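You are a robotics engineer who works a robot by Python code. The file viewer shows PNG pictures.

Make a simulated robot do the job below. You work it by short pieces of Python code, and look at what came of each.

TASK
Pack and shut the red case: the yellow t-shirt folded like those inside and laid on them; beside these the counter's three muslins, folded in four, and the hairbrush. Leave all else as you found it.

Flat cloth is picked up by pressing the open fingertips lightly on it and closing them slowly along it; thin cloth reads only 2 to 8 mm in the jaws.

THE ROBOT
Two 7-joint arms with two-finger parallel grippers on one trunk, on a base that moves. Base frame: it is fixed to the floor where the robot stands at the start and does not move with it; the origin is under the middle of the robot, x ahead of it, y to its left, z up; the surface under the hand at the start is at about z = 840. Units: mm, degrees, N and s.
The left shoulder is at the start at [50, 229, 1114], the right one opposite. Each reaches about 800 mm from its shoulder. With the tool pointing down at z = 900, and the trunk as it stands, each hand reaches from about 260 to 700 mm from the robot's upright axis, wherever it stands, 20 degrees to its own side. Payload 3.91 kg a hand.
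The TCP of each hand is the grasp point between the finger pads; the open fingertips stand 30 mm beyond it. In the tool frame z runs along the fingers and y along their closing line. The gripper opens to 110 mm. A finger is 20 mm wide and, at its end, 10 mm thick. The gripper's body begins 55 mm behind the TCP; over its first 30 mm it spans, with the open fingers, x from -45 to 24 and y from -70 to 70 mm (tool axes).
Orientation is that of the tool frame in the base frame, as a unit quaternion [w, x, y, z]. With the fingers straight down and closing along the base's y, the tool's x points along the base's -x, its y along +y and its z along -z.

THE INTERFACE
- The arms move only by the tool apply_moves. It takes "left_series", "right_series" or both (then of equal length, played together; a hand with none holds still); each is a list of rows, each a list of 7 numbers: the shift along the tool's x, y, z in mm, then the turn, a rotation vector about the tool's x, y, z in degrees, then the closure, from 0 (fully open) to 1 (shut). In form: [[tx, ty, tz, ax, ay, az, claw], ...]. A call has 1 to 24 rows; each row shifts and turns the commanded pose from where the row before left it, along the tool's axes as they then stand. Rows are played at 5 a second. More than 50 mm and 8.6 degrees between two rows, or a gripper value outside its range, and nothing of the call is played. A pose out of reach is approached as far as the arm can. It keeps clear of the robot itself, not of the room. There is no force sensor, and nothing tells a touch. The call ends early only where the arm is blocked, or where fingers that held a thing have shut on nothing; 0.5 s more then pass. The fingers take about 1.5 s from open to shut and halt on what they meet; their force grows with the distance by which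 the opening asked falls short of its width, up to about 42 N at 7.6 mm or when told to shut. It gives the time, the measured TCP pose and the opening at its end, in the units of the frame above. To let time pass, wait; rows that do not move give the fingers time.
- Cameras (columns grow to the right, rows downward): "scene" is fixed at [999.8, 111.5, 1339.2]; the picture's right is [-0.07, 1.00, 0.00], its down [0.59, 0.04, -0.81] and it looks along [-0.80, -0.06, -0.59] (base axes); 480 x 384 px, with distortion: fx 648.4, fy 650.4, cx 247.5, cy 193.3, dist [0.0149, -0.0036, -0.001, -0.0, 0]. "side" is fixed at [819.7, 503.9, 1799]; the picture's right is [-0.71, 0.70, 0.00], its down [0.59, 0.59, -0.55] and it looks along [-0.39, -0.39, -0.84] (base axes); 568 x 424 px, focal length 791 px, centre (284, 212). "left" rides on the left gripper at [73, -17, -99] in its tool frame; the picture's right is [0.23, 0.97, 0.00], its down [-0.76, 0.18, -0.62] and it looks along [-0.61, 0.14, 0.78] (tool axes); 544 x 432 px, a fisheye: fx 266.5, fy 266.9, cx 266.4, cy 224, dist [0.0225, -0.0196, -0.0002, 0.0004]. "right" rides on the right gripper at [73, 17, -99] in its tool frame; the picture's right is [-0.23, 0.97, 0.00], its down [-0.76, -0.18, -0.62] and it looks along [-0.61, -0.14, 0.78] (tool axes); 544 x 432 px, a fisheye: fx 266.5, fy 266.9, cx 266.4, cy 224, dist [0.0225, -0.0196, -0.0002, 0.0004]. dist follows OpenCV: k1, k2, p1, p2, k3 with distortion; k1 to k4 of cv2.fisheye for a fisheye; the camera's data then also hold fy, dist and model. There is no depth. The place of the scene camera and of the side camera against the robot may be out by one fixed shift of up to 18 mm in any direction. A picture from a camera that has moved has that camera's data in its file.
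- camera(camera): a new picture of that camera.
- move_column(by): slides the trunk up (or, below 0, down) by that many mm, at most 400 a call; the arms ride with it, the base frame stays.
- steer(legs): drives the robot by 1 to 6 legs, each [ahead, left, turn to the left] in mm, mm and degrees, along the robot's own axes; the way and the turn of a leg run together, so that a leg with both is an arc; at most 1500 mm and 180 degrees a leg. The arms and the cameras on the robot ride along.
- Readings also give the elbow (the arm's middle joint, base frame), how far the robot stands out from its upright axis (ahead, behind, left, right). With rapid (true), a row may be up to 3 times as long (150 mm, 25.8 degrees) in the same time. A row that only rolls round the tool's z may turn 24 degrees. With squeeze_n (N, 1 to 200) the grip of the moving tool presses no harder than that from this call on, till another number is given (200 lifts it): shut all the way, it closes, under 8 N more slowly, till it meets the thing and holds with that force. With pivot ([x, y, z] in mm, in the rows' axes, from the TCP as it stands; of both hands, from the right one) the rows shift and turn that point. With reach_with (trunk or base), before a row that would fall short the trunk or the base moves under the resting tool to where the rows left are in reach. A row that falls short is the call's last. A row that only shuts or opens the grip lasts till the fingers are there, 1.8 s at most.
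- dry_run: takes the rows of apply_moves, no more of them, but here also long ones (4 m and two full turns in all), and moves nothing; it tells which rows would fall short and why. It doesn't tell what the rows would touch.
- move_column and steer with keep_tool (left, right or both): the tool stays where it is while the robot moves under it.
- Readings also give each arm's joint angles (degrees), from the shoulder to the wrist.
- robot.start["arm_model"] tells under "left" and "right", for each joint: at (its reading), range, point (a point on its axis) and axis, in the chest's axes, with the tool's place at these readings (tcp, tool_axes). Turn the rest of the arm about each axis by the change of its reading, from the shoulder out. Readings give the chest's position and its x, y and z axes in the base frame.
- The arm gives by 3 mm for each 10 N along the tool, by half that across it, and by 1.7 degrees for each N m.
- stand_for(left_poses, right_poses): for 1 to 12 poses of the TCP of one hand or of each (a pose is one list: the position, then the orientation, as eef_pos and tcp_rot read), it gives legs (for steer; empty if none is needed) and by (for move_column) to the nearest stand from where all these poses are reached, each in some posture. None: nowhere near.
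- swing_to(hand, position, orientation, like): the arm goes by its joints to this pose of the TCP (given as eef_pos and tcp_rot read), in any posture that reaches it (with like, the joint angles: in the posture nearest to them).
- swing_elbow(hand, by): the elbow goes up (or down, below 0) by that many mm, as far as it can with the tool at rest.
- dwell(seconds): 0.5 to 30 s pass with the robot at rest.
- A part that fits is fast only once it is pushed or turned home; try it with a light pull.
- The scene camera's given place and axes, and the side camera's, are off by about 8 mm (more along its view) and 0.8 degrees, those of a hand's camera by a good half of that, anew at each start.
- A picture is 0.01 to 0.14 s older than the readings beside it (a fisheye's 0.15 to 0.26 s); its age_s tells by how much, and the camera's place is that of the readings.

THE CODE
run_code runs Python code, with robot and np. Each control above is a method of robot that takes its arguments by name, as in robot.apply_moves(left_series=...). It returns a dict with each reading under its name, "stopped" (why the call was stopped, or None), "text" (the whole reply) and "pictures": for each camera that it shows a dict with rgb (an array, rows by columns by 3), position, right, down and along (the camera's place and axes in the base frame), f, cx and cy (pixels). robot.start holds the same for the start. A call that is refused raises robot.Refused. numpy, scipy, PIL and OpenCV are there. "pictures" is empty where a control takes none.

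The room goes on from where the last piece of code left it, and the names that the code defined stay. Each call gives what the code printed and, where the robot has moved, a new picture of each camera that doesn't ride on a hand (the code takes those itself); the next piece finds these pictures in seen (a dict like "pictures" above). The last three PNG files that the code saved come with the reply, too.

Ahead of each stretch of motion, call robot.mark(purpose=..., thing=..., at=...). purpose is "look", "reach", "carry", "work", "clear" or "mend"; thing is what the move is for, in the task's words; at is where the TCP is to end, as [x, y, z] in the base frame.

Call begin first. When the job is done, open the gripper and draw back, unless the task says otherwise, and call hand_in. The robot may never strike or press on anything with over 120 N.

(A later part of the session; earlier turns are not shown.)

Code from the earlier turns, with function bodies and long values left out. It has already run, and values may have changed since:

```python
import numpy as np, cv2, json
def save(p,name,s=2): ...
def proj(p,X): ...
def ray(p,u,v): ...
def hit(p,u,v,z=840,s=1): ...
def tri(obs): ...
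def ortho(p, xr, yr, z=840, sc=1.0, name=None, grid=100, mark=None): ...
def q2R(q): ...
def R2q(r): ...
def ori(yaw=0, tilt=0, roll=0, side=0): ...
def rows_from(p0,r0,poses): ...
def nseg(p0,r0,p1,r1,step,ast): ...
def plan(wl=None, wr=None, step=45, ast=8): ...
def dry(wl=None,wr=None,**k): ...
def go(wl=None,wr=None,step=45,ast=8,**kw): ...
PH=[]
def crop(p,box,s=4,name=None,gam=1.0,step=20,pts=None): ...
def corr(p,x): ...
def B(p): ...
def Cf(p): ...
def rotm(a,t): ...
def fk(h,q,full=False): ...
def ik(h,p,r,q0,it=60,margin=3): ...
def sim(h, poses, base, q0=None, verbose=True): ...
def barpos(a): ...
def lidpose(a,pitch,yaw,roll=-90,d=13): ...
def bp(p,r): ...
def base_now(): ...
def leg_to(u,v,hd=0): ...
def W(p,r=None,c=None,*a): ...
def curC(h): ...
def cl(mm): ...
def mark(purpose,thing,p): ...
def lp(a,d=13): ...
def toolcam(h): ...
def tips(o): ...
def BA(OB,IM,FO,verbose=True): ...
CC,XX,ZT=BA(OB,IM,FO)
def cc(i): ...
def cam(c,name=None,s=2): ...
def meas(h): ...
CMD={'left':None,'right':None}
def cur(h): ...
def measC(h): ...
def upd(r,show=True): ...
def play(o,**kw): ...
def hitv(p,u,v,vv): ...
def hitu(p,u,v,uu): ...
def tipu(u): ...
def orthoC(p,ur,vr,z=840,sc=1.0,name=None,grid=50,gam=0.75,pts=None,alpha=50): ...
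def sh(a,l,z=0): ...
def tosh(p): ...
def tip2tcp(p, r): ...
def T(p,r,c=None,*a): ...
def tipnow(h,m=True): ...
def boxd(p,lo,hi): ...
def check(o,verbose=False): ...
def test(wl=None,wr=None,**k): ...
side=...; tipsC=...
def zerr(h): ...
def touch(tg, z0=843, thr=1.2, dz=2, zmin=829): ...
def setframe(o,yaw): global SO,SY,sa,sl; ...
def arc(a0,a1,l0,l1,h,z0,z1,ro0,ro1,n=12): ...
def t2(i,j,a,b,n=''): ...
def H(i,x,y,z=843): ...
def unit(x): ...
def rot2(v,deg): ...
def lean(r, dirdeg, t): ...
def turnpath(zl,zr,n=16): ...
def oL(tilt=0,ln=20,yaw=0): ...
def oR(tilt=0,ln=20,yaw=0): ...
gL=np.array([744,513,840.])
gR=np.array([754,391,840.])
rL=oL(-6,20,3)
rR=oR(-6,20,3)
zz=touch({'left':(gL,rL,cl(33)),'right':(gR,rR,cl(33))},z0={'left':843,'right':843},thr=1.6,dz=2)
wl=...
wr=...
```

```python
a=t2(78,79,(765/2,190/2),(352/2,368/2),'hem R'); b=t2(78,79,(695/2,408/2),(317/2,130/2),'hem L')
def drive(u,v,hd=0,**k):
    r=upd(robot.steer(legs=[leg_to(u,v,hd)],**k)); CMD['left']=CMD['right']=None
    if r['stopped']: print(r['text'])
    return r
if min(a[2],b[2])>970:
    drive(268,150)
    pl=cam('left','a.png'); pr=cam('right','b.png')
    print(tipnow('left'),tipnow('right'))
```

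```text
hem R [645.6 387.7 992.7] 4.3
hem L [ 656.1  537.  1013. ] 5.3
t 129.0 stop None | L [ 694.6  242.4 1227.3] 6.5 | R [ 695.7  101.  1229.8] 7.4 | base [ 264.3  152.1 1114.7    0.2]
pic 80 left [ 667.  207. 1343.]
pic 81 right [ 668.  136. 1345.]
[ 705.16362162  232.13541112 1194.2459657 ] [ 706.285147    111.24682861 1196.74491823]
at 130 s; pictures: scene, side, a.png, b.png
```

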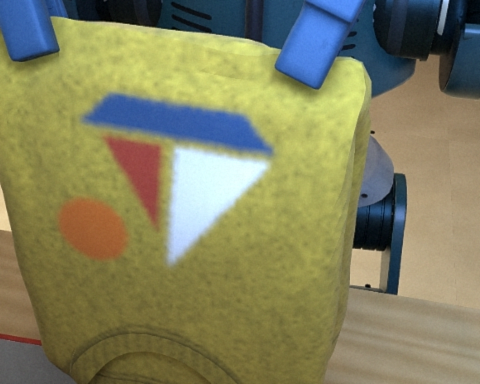

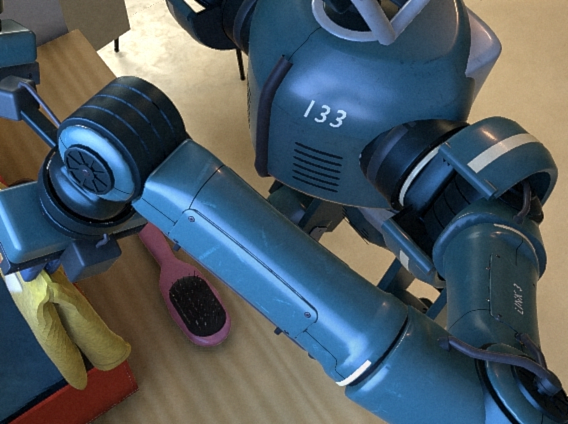

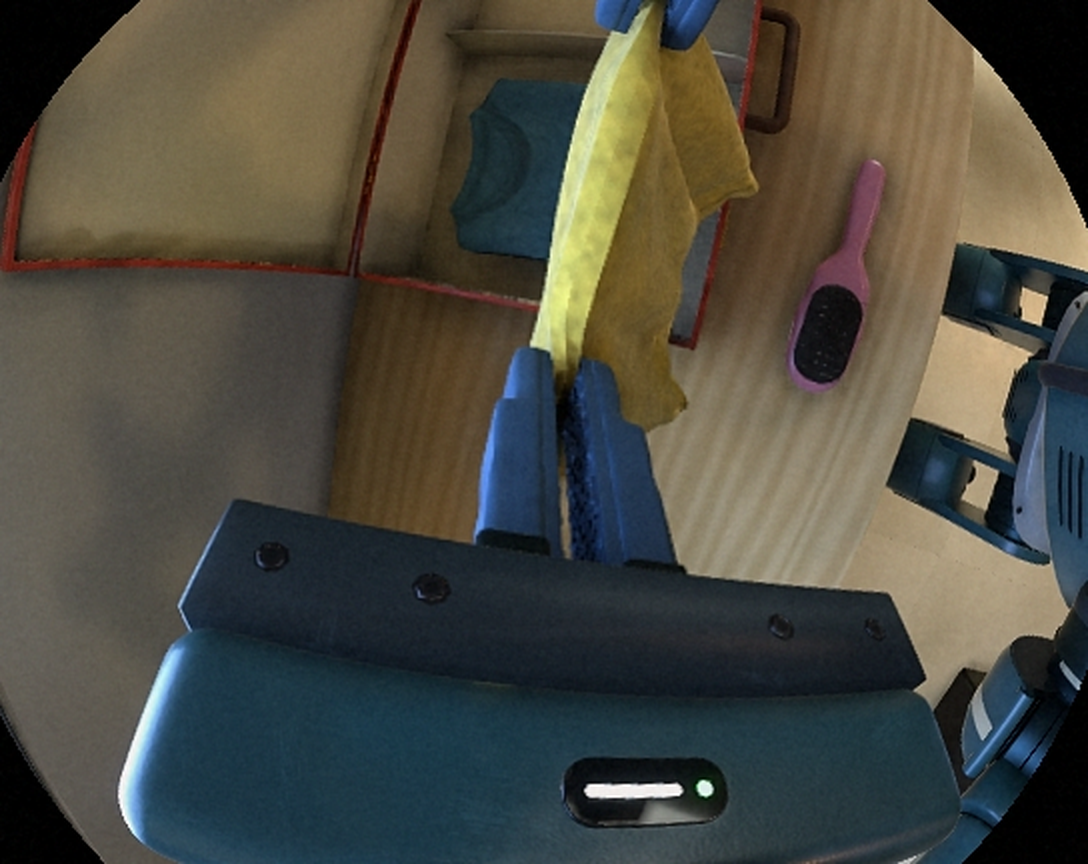

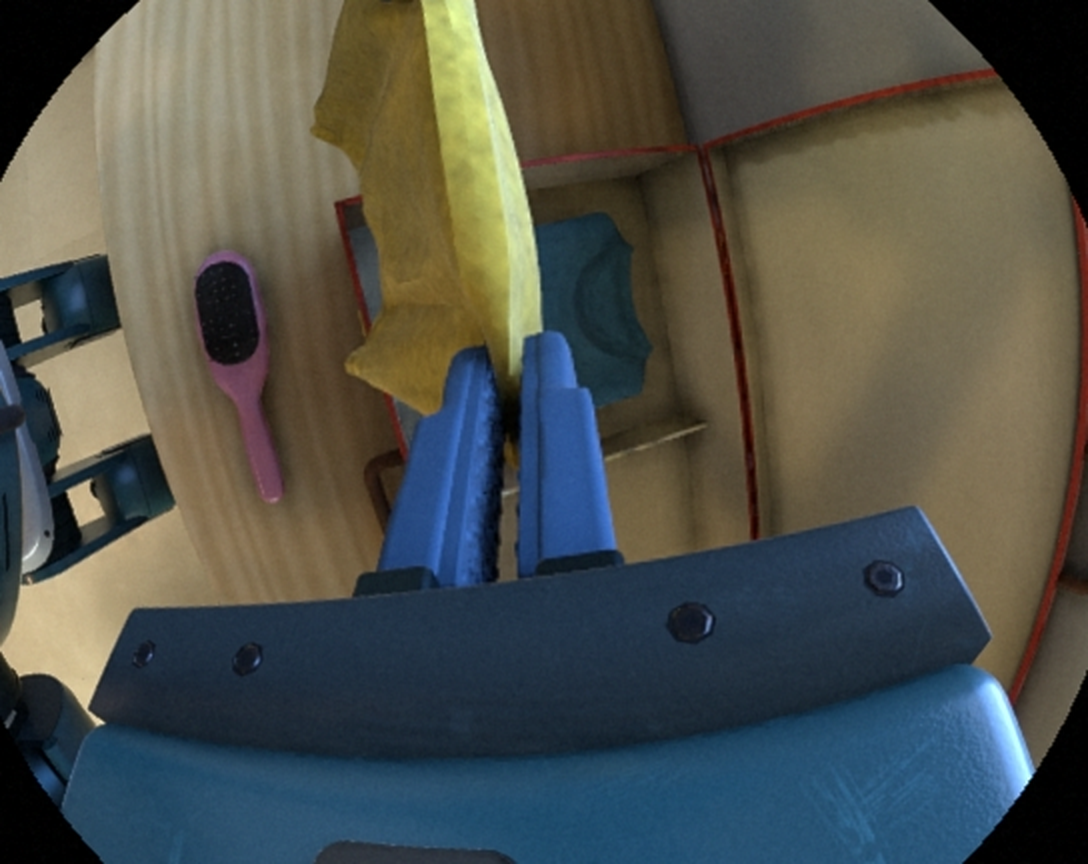

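```python
S4=dict(seen); sd=corr(S4['side'],CC['side']); sc=corr(S4['scene'],CC['scene'])
X,e=tri([(sd,131,349),(cc(80),685/2,404/2),(cc(81),311/2,131/2)]); print('hem L',Cf(X).round(),e)
t2(80,81,(758/2,190/2),(346/2,368/2),'hem R')
print('collar half corner',[hitv(sd,79,389,v).round() for v in (235,245,255)])
for n,a,b in [('tipL',(452,210),(633,247)),('tipR',(470,117),(652,349)),('shR',(497,80),(641,395)),('shL',(462,250),(606,213)),('hingeL',(355,275),(700,149)),('FL',(697,348),(336,202))]: t2(80,81,np.array(a)/2,np.array(b)/2,n)
crop(sd,(0,230,170,424),5,'a.png',0.6)
```

```text
hem L [ 663.  254. 1023.] [1.0, 1.7, 1.3]
hem R [651.4 107.2 985.4] 0.2
collar half corner [array([726., 235., 969.]), array([726., 245., 991.]), array([ 726.,  255., 1013.])]
tipL [936.6 150.3 849.5] 4.8
tipR [958.9  36.7 813.3] 3.6
shR [938.6 -12.1 810.2] 2.7
shL [921.5 189.6 836. ] 4.2
hingeL [988.5 231.9 922.5] 4.7
FL [667.  224.7 938.2] 2.5
at 130 s; pictures: a.png
```

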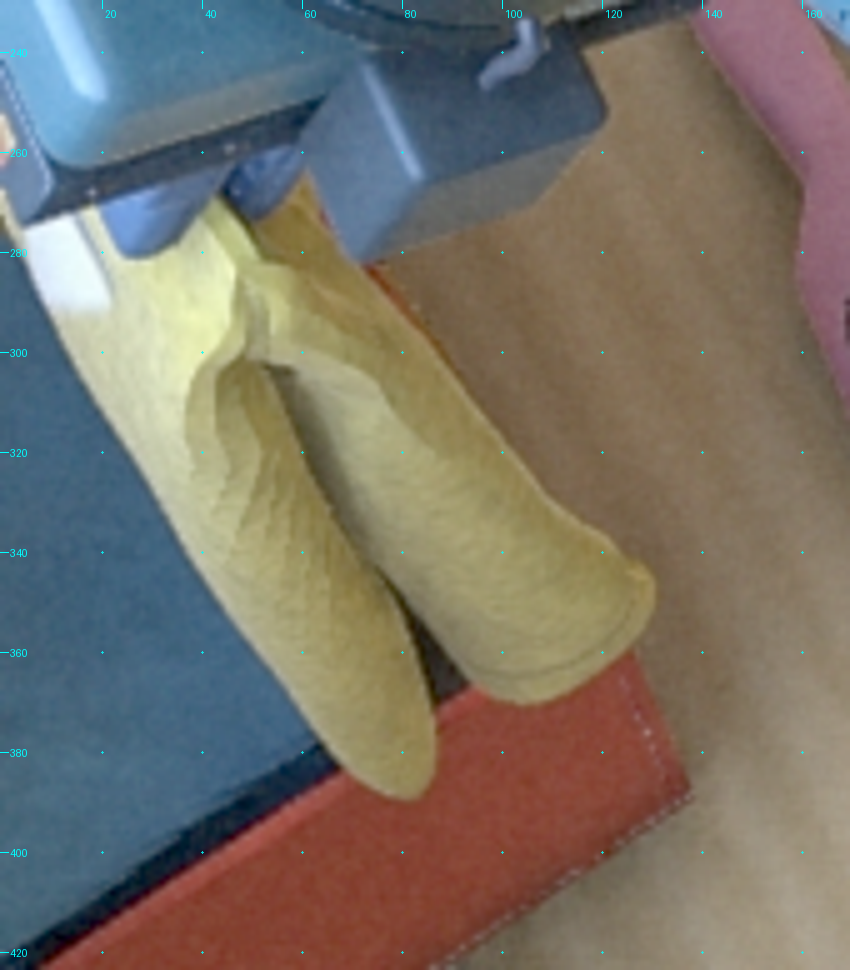

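```python
def pair(u,z,vc,tilt,ln=20,c=None,st=None,hs=61,yaw=0,du=0):
    a=() if st is None else (st,)
    return T([u-du,vc+hs,z],oL(tilt,ln,yaw),c,*a),T([u+du,vc-hs,z-2],oR(tilt,ln,yaw),c,*a)
def unz(L): return [x[0] for x in L],[x[1] for x in L]
w1=unz([pair(830,1190,96,28,st=28),pair(928,1135,94,34,st=22),pair(928,1090,94,34,st=15)])
w2=unz([pair(905,1072,94,32,st=14),pair(860,1050,93,30,st=18),pair(790,985,91,22,st=20),pair(712,915,89,8,16,st=18)])
if test(w1[0]+w2[0],w1[1]+w2[1]):
    mark('carry','yellow t-shirt',Cf(w2[1][-1][0]))
    go(*w1)
    pl=cam('left','a.png'); pr=cam('right','b.png')
```

```text
left ik 0.2 case 32 (row 31) lid 10 wall/counter 138 q [ 102.   25. -102.  104.  -85.   64.  -13.]
right ik 0.3 case 30 (row 31) lid 10 wall/counter 136 q [ 103.   48. -103.  113.  -84.   65.  -27.]
hands apart 16 (row 31)
32 rows: every row is in reach
t 133.5 stop None | L [ 912.5  164.3 1121.1] 6.4 | R [ 912.    22.6 1119. ] 7.4 | base [ 264.4  151.8 1114.5    0.2]
  left err [ 0.3 -1.  -0.7] 0.2 joints [109.0, 14.3, -93.3, 62.7, -85.6, 62.5, -45.1] elbow [ 604.  438. 1213.]
  right err [-0.3 -0.1 -0.8] 0.3 joints [108.5, 31.2, -92.3, 71.1, -82.8, 63.7, -54.5] elbow [ 580. -221. 1201.]
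pic 82 left [ 861.  129. 1228.]
pic 83 right [ 860.   58. 1227.]
at 135 s; pictures: scene, side, a.png, b.png
```

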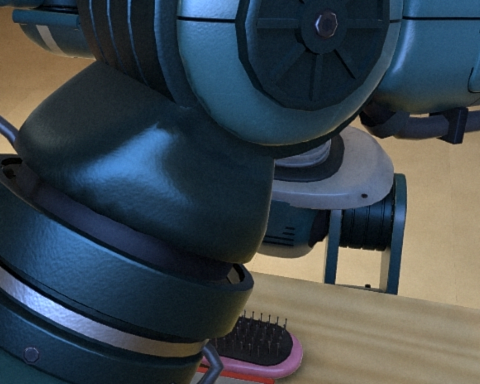

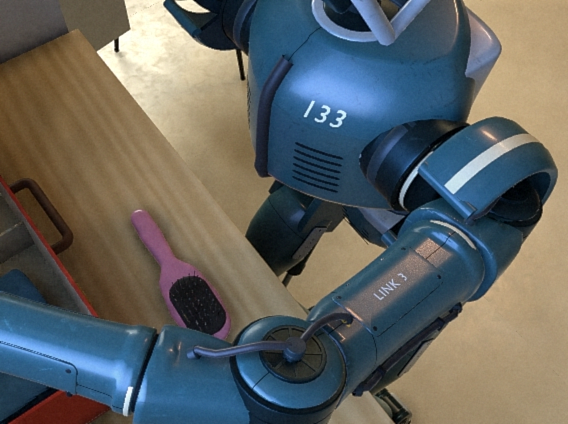

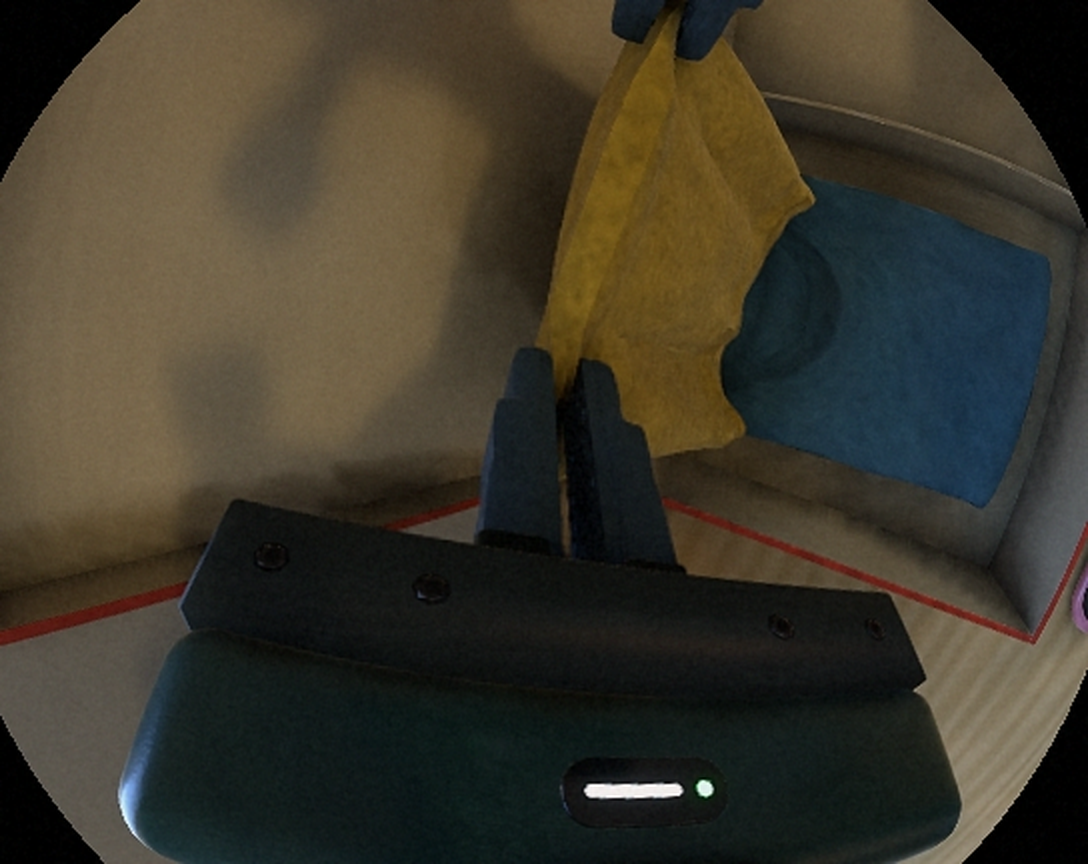

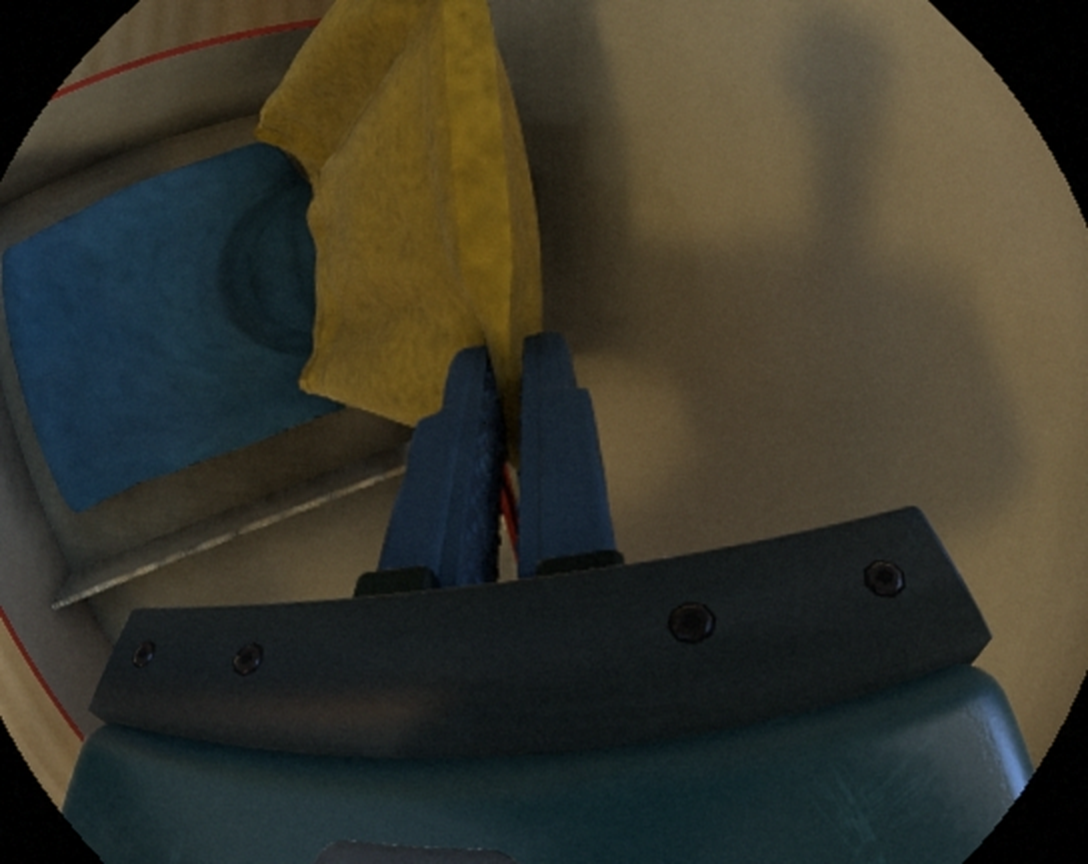

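```python
a=t2(82,83,(815/2,203/2),(300/2,385/2),'hem R'); b=t2(82,83,(745/2,430/2),(256/2,135/2),'hem L')
t2(82,83,(1048/2,258/2),(76/2,510/2),'pile near R'); t2(82,83,(985/2,505/2),(6/2,252/2),'pile near L')
for i,uv in [(82,(1048,258)),(82,(985,505)),(83,(76,510)),(83,(6,252)),(82,(815,180)),(83,(258,143))]: print(i,H(i,*uv,879).round())
```

```text
hem R [884.7  27.7 871.2] 2.3
hem L [888.8 183.4 898.8] 2.6
pile near R [702.6  -3.1 844.7] 1.0
pile near L [703.8 178.3 857.4] 1.8
82 [716.   8. 879.]
82 [712. 175. 879.]
83 [718.   3. 879.]
83 [715. 172. 879.]
82 [885.  14. 879.]
83 [893. 186. 879.]
at 135 s; pictures: none, as the robot has not moved
```

```python
w2=unz([pair(926,1064,94,34,st=14),pair(885,1050,93,31,st=15),pair(800,985,92,22,st=18),pair(716,910,90,8,17,st=16)])
if test(*w2):
    go(*w2)
    pl=cam('left','a.png'); pr=cam('right','b.png')
    a=orthoC(pl,(650,990),(-50,240),895,2.2,grid=20,gam=0.6); b=orthoC(pr,(650,990),(-50,240),895,2.2,grid=20,gam=0.6)
    side([a,b],'c.png')
```

```text
left ik 0.3 case 26 (row 17) lid 11 wall/counter 132 q [ 101.   26. -102.  104.  -86.   63.  -14.]
right ik 0.3 case 24 (row 17) lid 11 wall/counter 130 q [ 101.   48. -102.  112.  -84.   65.  -28.]
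hands apart 21 (row 17)
18 rows: every row is in reach
t 139.1 stop None | L [712.1 159.2 942.6] 6.2 | R [712.   19.9 940.7] 7.3 | base [ 264.4  151.8 1113.7    0.2]
  left err [ 0.1 -0.6 -0.1] 0.2 joints [101.2, 25.8, -101.6, 104.1, -85.5, 62.8, -13.5] elbow [ 598.  499. 1166.]
  right err [-0.  -0.4  0. ] 0.3 joints [101.9, 48.0, -103.1, 112.6, -83.5, 64.3, -27.9] elbow [ 536. -294. 1155.]
pic 84 left [ 714.  118. 1060.]
pic 85 right [ 713.   61. 1058.]
at 139 s; pictures: scene, side, a.png, b.png, c.png
```

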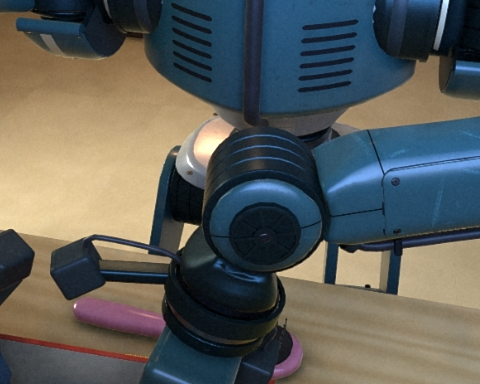

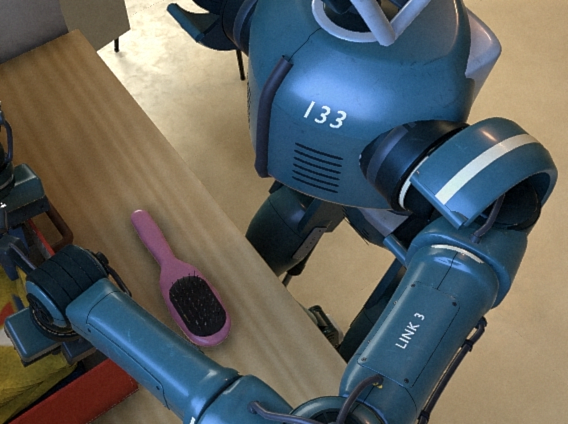

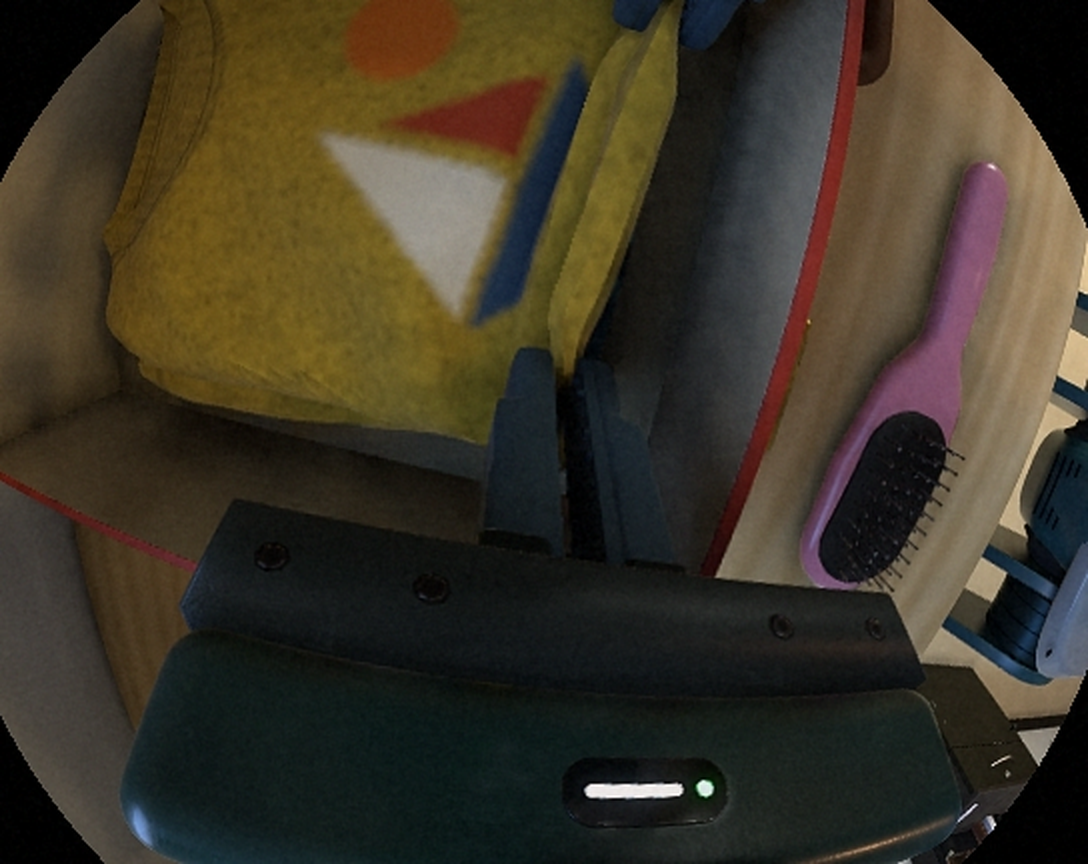

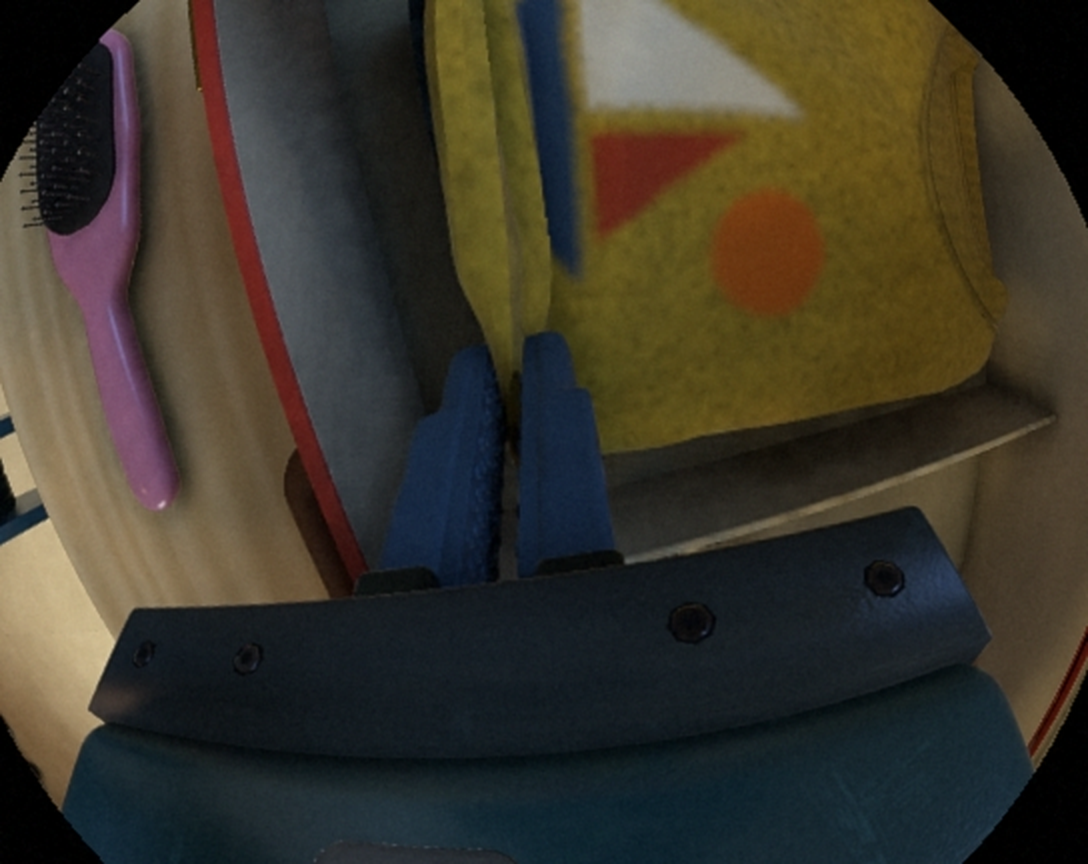

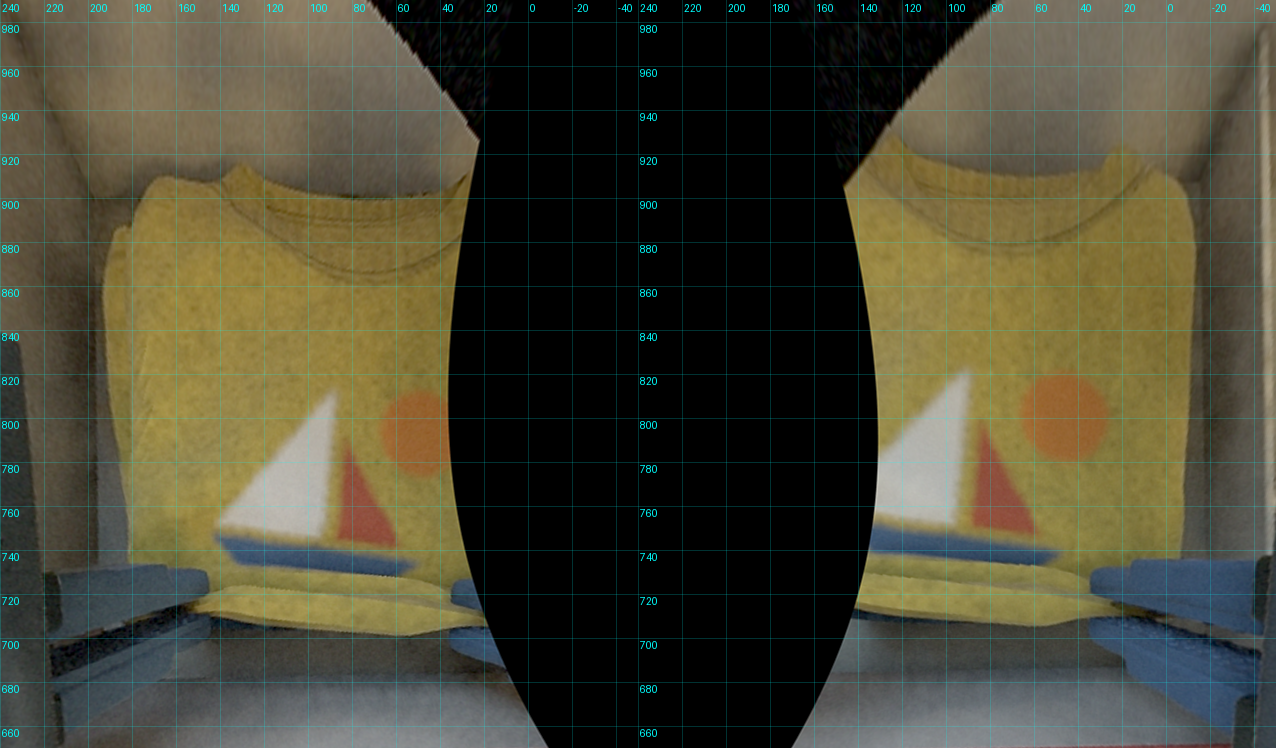

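```python
w=unz([pair(716,910,90,5,17,cl(20),st=-2),pair(705,909,90,2,17,cl(20),st=-2),pair(706,975,90,4,20,cl(20),st=35),pair(740,1060,90,10,20,cl(30),st=45,hs=75)])
if test(*w):
    mark('clear','yellow t-shirt',Cf(w[1][-1][0]))
    go(*w)
    pl=cam('left','a.png'); pr=cam('right','b.png')
    a=orthoC(pl,(650,990),(-50,240),898,2.2,grid=20,gam=0.6); b=orthoC(pr,(650,990),(-50,240),898,2.2,grid=20,gam=0.6)
    side([a,b],'c.png')
```

```text
left ik 0.2 case 24 (row 3) lid 162 wall/counter 134 q [112.  28. -91.  95. -71.  76. -24.]
right ik 0.2 case 22 (row 3) lid 162 wall/counter 132 q [114.  47. -93. 101. -68.  79. -36.]
hands apart 20 (row 1)
9 rows: every row is in reach
t 141.3 stop None | L [ 735.4  174.4 1093.2] 30.3 | R [ 734.9    4.3 1090.3] 30.4 | base [ 264.4  151.8 1115.4    0.2]
  left err [ 0.3 -0.8  0.3] 0.2 joints [111.9, 27.8, -90.3, 95.2, -71.2, 75.8, -23.4] elbow [ 578.  508. 1221.]
  right err [-0.2 -0.5 -0.6] 0.3 joints [113.3, 47.8, -92.7, 101.8, -67.8, 78.8, -36.1] elbow [ 524. -293. 1203.]
pic 86 left [ 732.  139. 1212.]
pic 87 right [ 732.   39. 1210.]
at 141 s; pictures: scene, side, a.png, b.png, c.png
```

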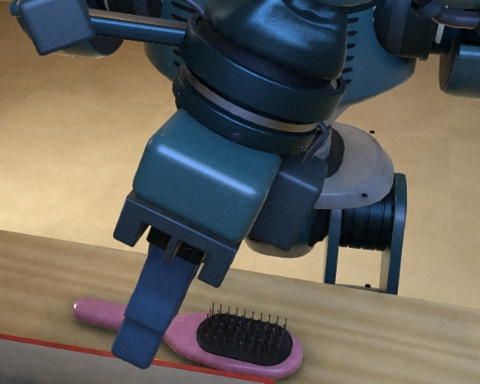

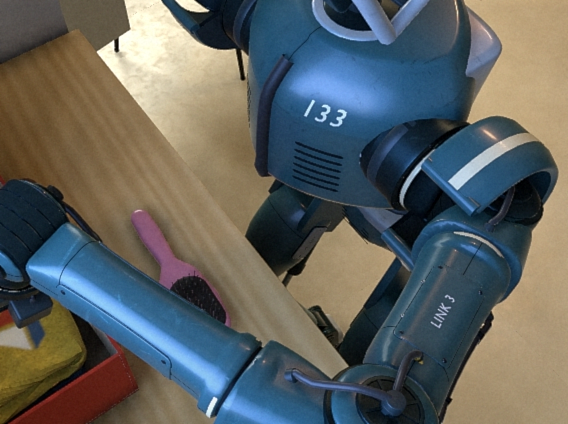

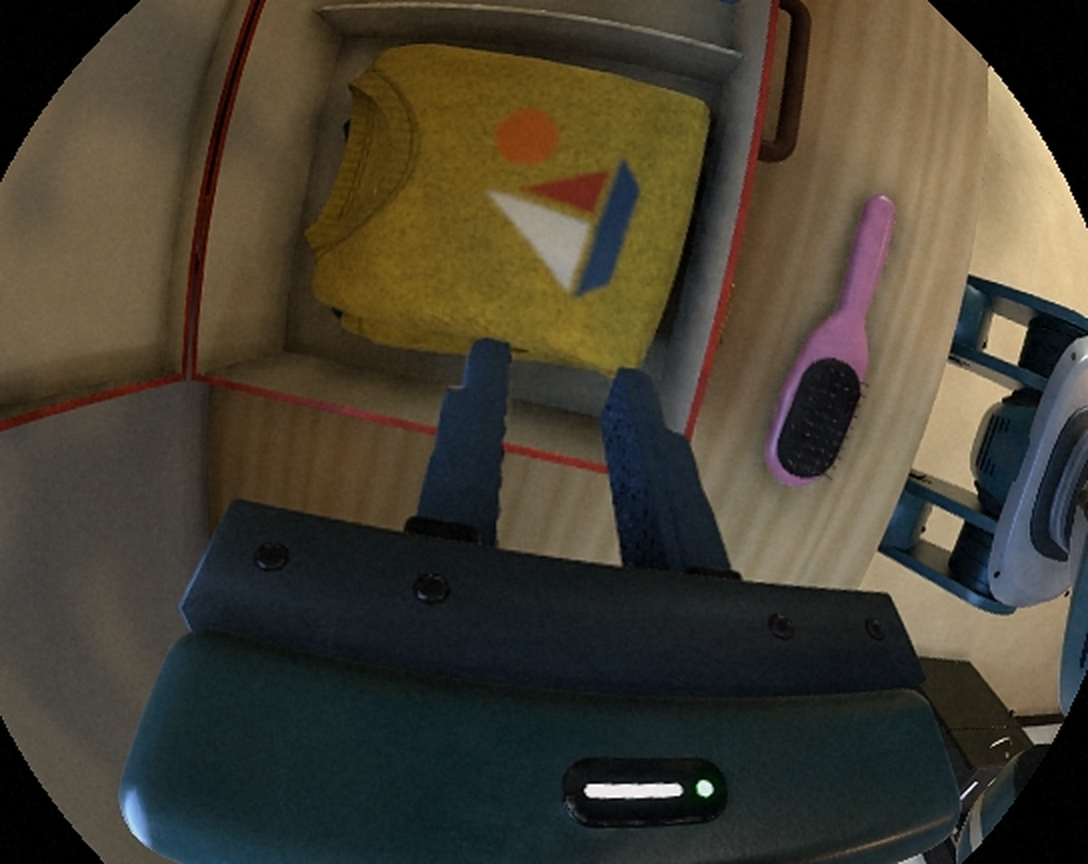

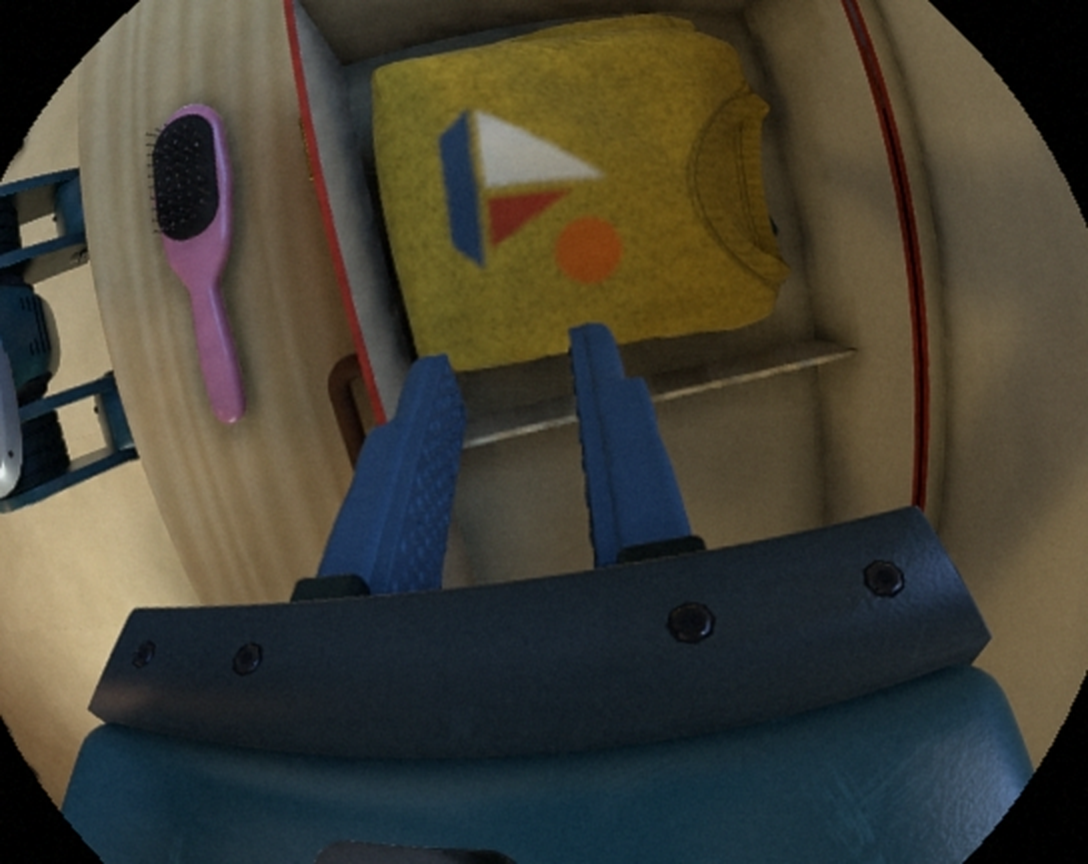

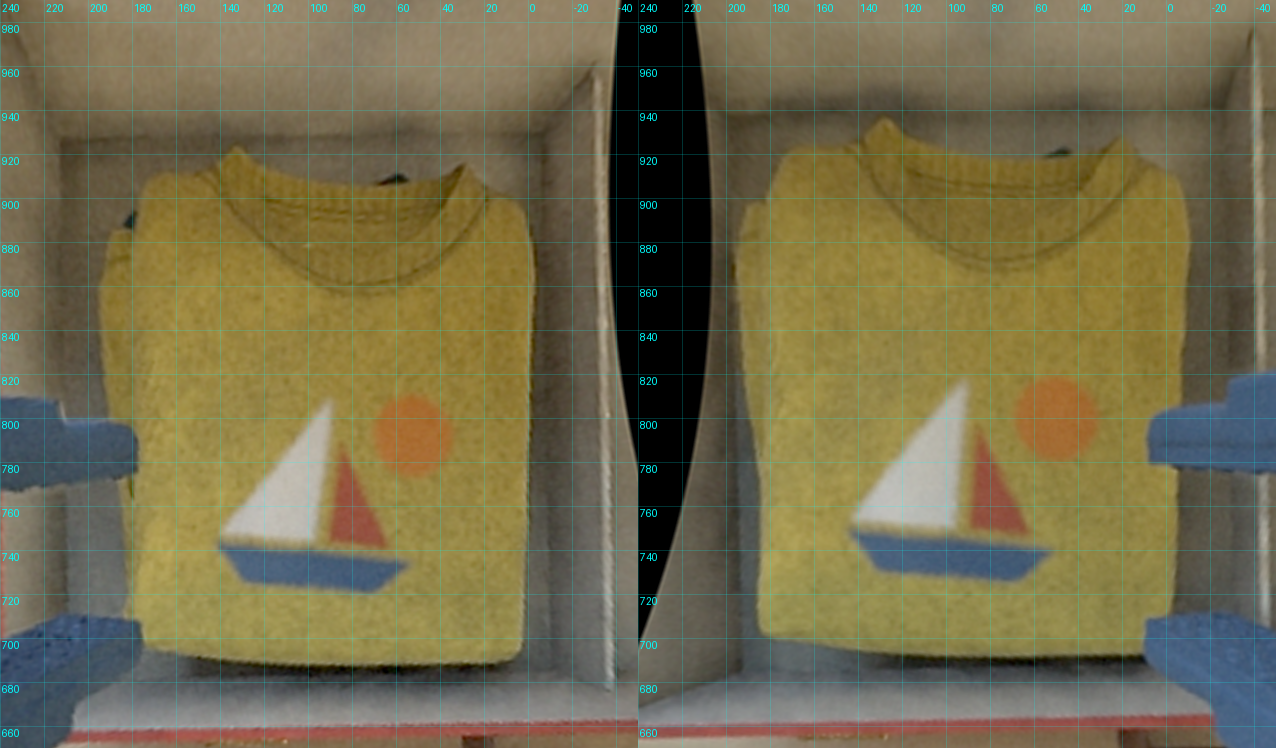

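```python
mark('reach','muslins',[600,790,1060])
drive(262,560)
wl=[T([590,790,1030],ori(20,8,0),cl(40))]
wr=[T([640,560,1040],ori(-10,0,-70,25),cl(30))]
if test(wl,wr):
    go(wl,wr)
    pl=cam('left','a.png'); pr=cam('right','b.png')
```

```text
t 145.3 stop None | L [ 733.6  578.3 1093.3] 30.3 | R [ 731.8  408.2 1090.4] 30.4 | base [ 262.9  559.  1115.6   -0.1]
left ik 0.0 case 395 (row 0) lid 391 wall/counter 41 q [116.  63. -87. 133. -72. 101. -89.]
right ik 0.0 case 205 (row 0) lid 216 wall/counter 254 q [113.  33. -91. 114. -68.  68. -19.]
hands apart 64 (row 0)
10 rows: every row is in reach
t 147.7 stop None | L [ 586.4  788.1 1061. ] 39.3 | R [ 637.3  546.8 1072.3] 30.4 | base [ 262.9  558.9 1115.    -0.1]
  left err [ 0.4 -0.4 -0.1] 0.3 joints [114.9, 63.3, -85.8, 133.1, -71.8, 101.4, -88.8] elbow [ 458. 1054. 1182.]
  right err [-0.5 -0.7 -0.3] 0.0 joints [113.3, 33.3, -90.6, 114.6, -68.0, 67.9, -18.2] elbow [ 561.  174. 1222.]
pic 88 left [ 511.  743. 1148.]
pic 89 right [ 633.  574. 1193.]
at 148 s; pictures: scene, side, a.png, b.png
```

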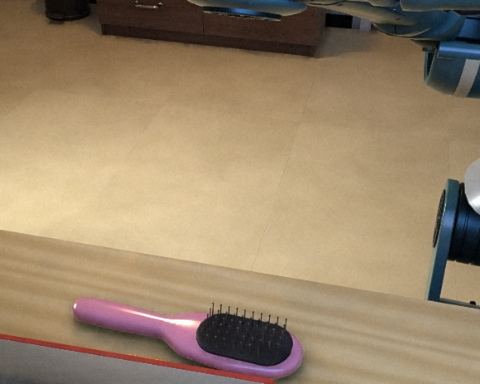

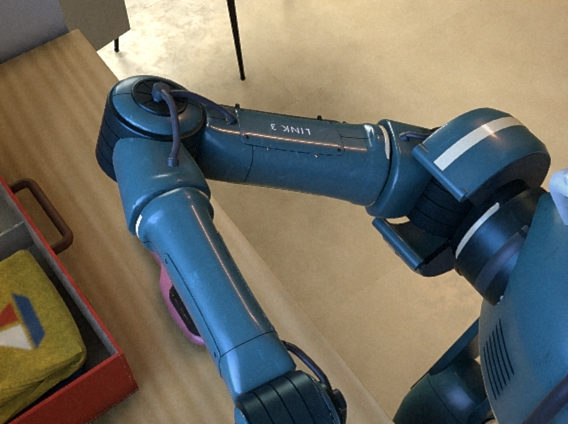

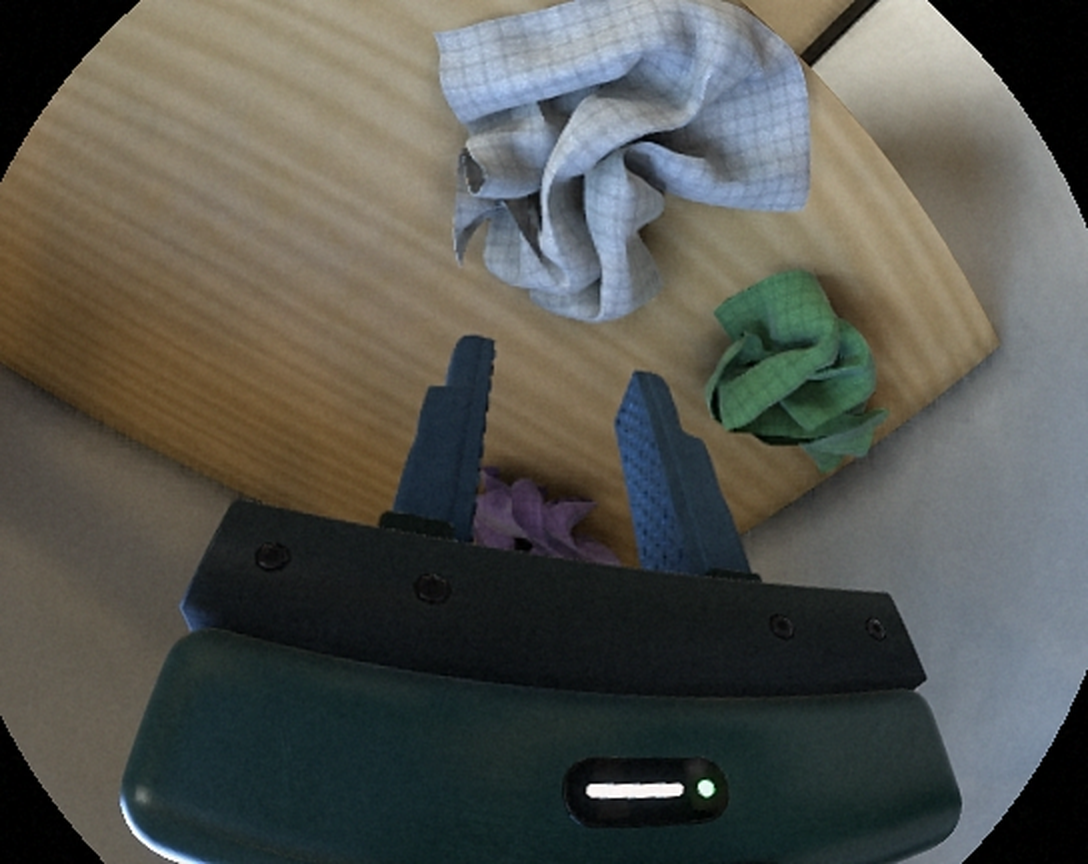

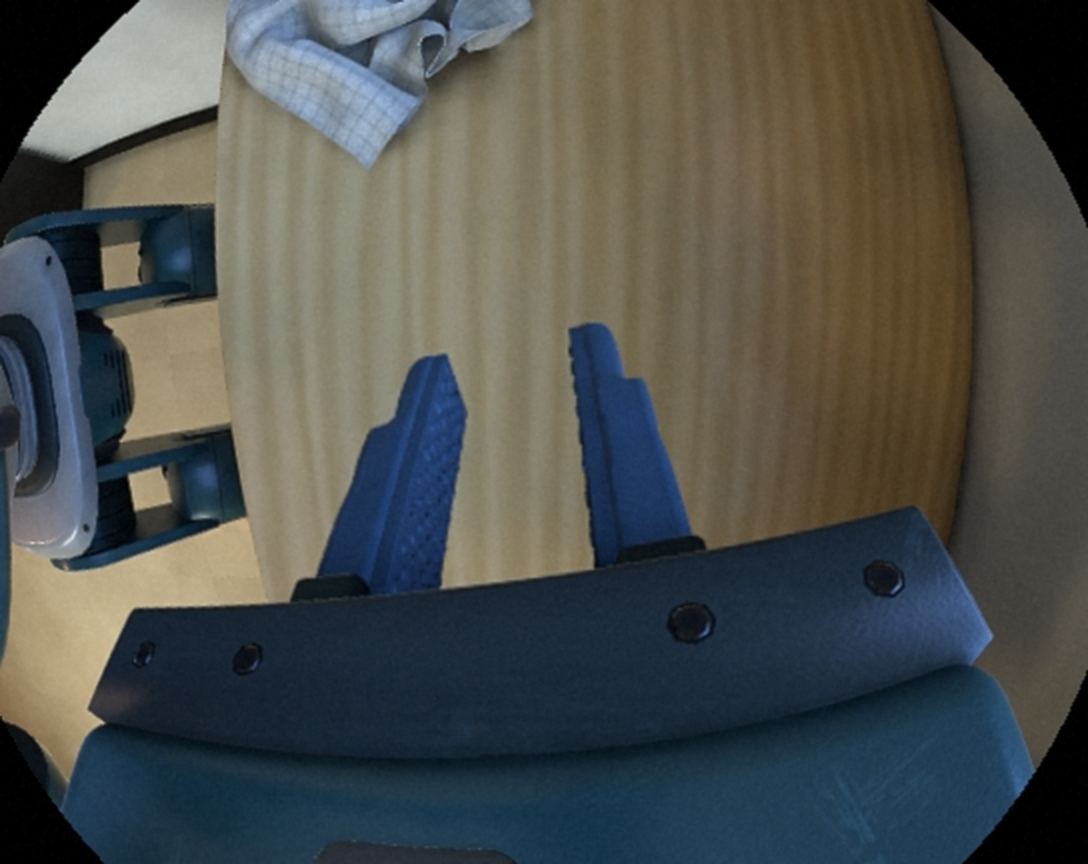

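```python
pl=cam('left','l.png'); pr=cam('right','r.png'); print(len(PH))
```

```text
pic 90 left [ 511.  743. 1148.]
pic 91 right [ 633.  574. 1193.]
92
at 148 s; pictures: l.png, r.png
```

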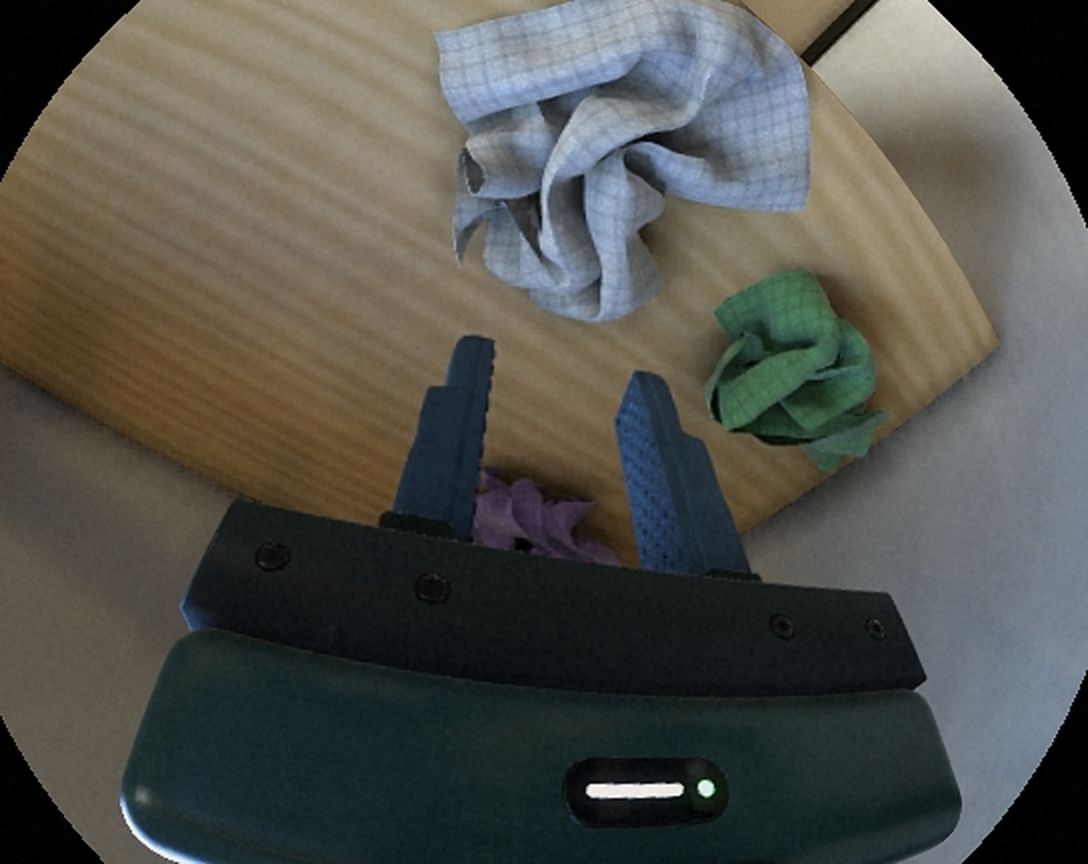

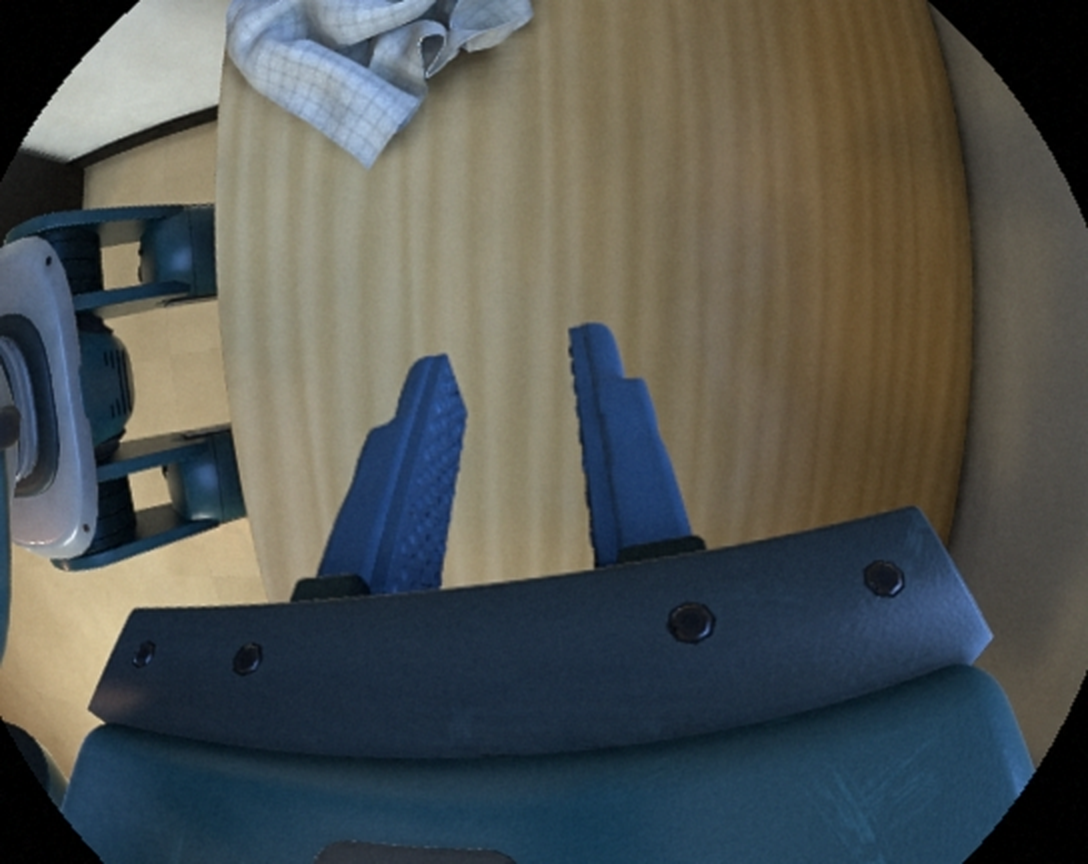

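```python
a=orthoC(cc(90),(420,720),(640,960),z=850,sc=3.0,name='o1.png',gam=0.9)
crop(cc(90),(200,0,420,175),5,'c1.png')
crop(cc(91),(100,0,280,100),6,'c2.png')
```

```text
at 148 s; pictures: o1.png, c1.png, c2.png
```

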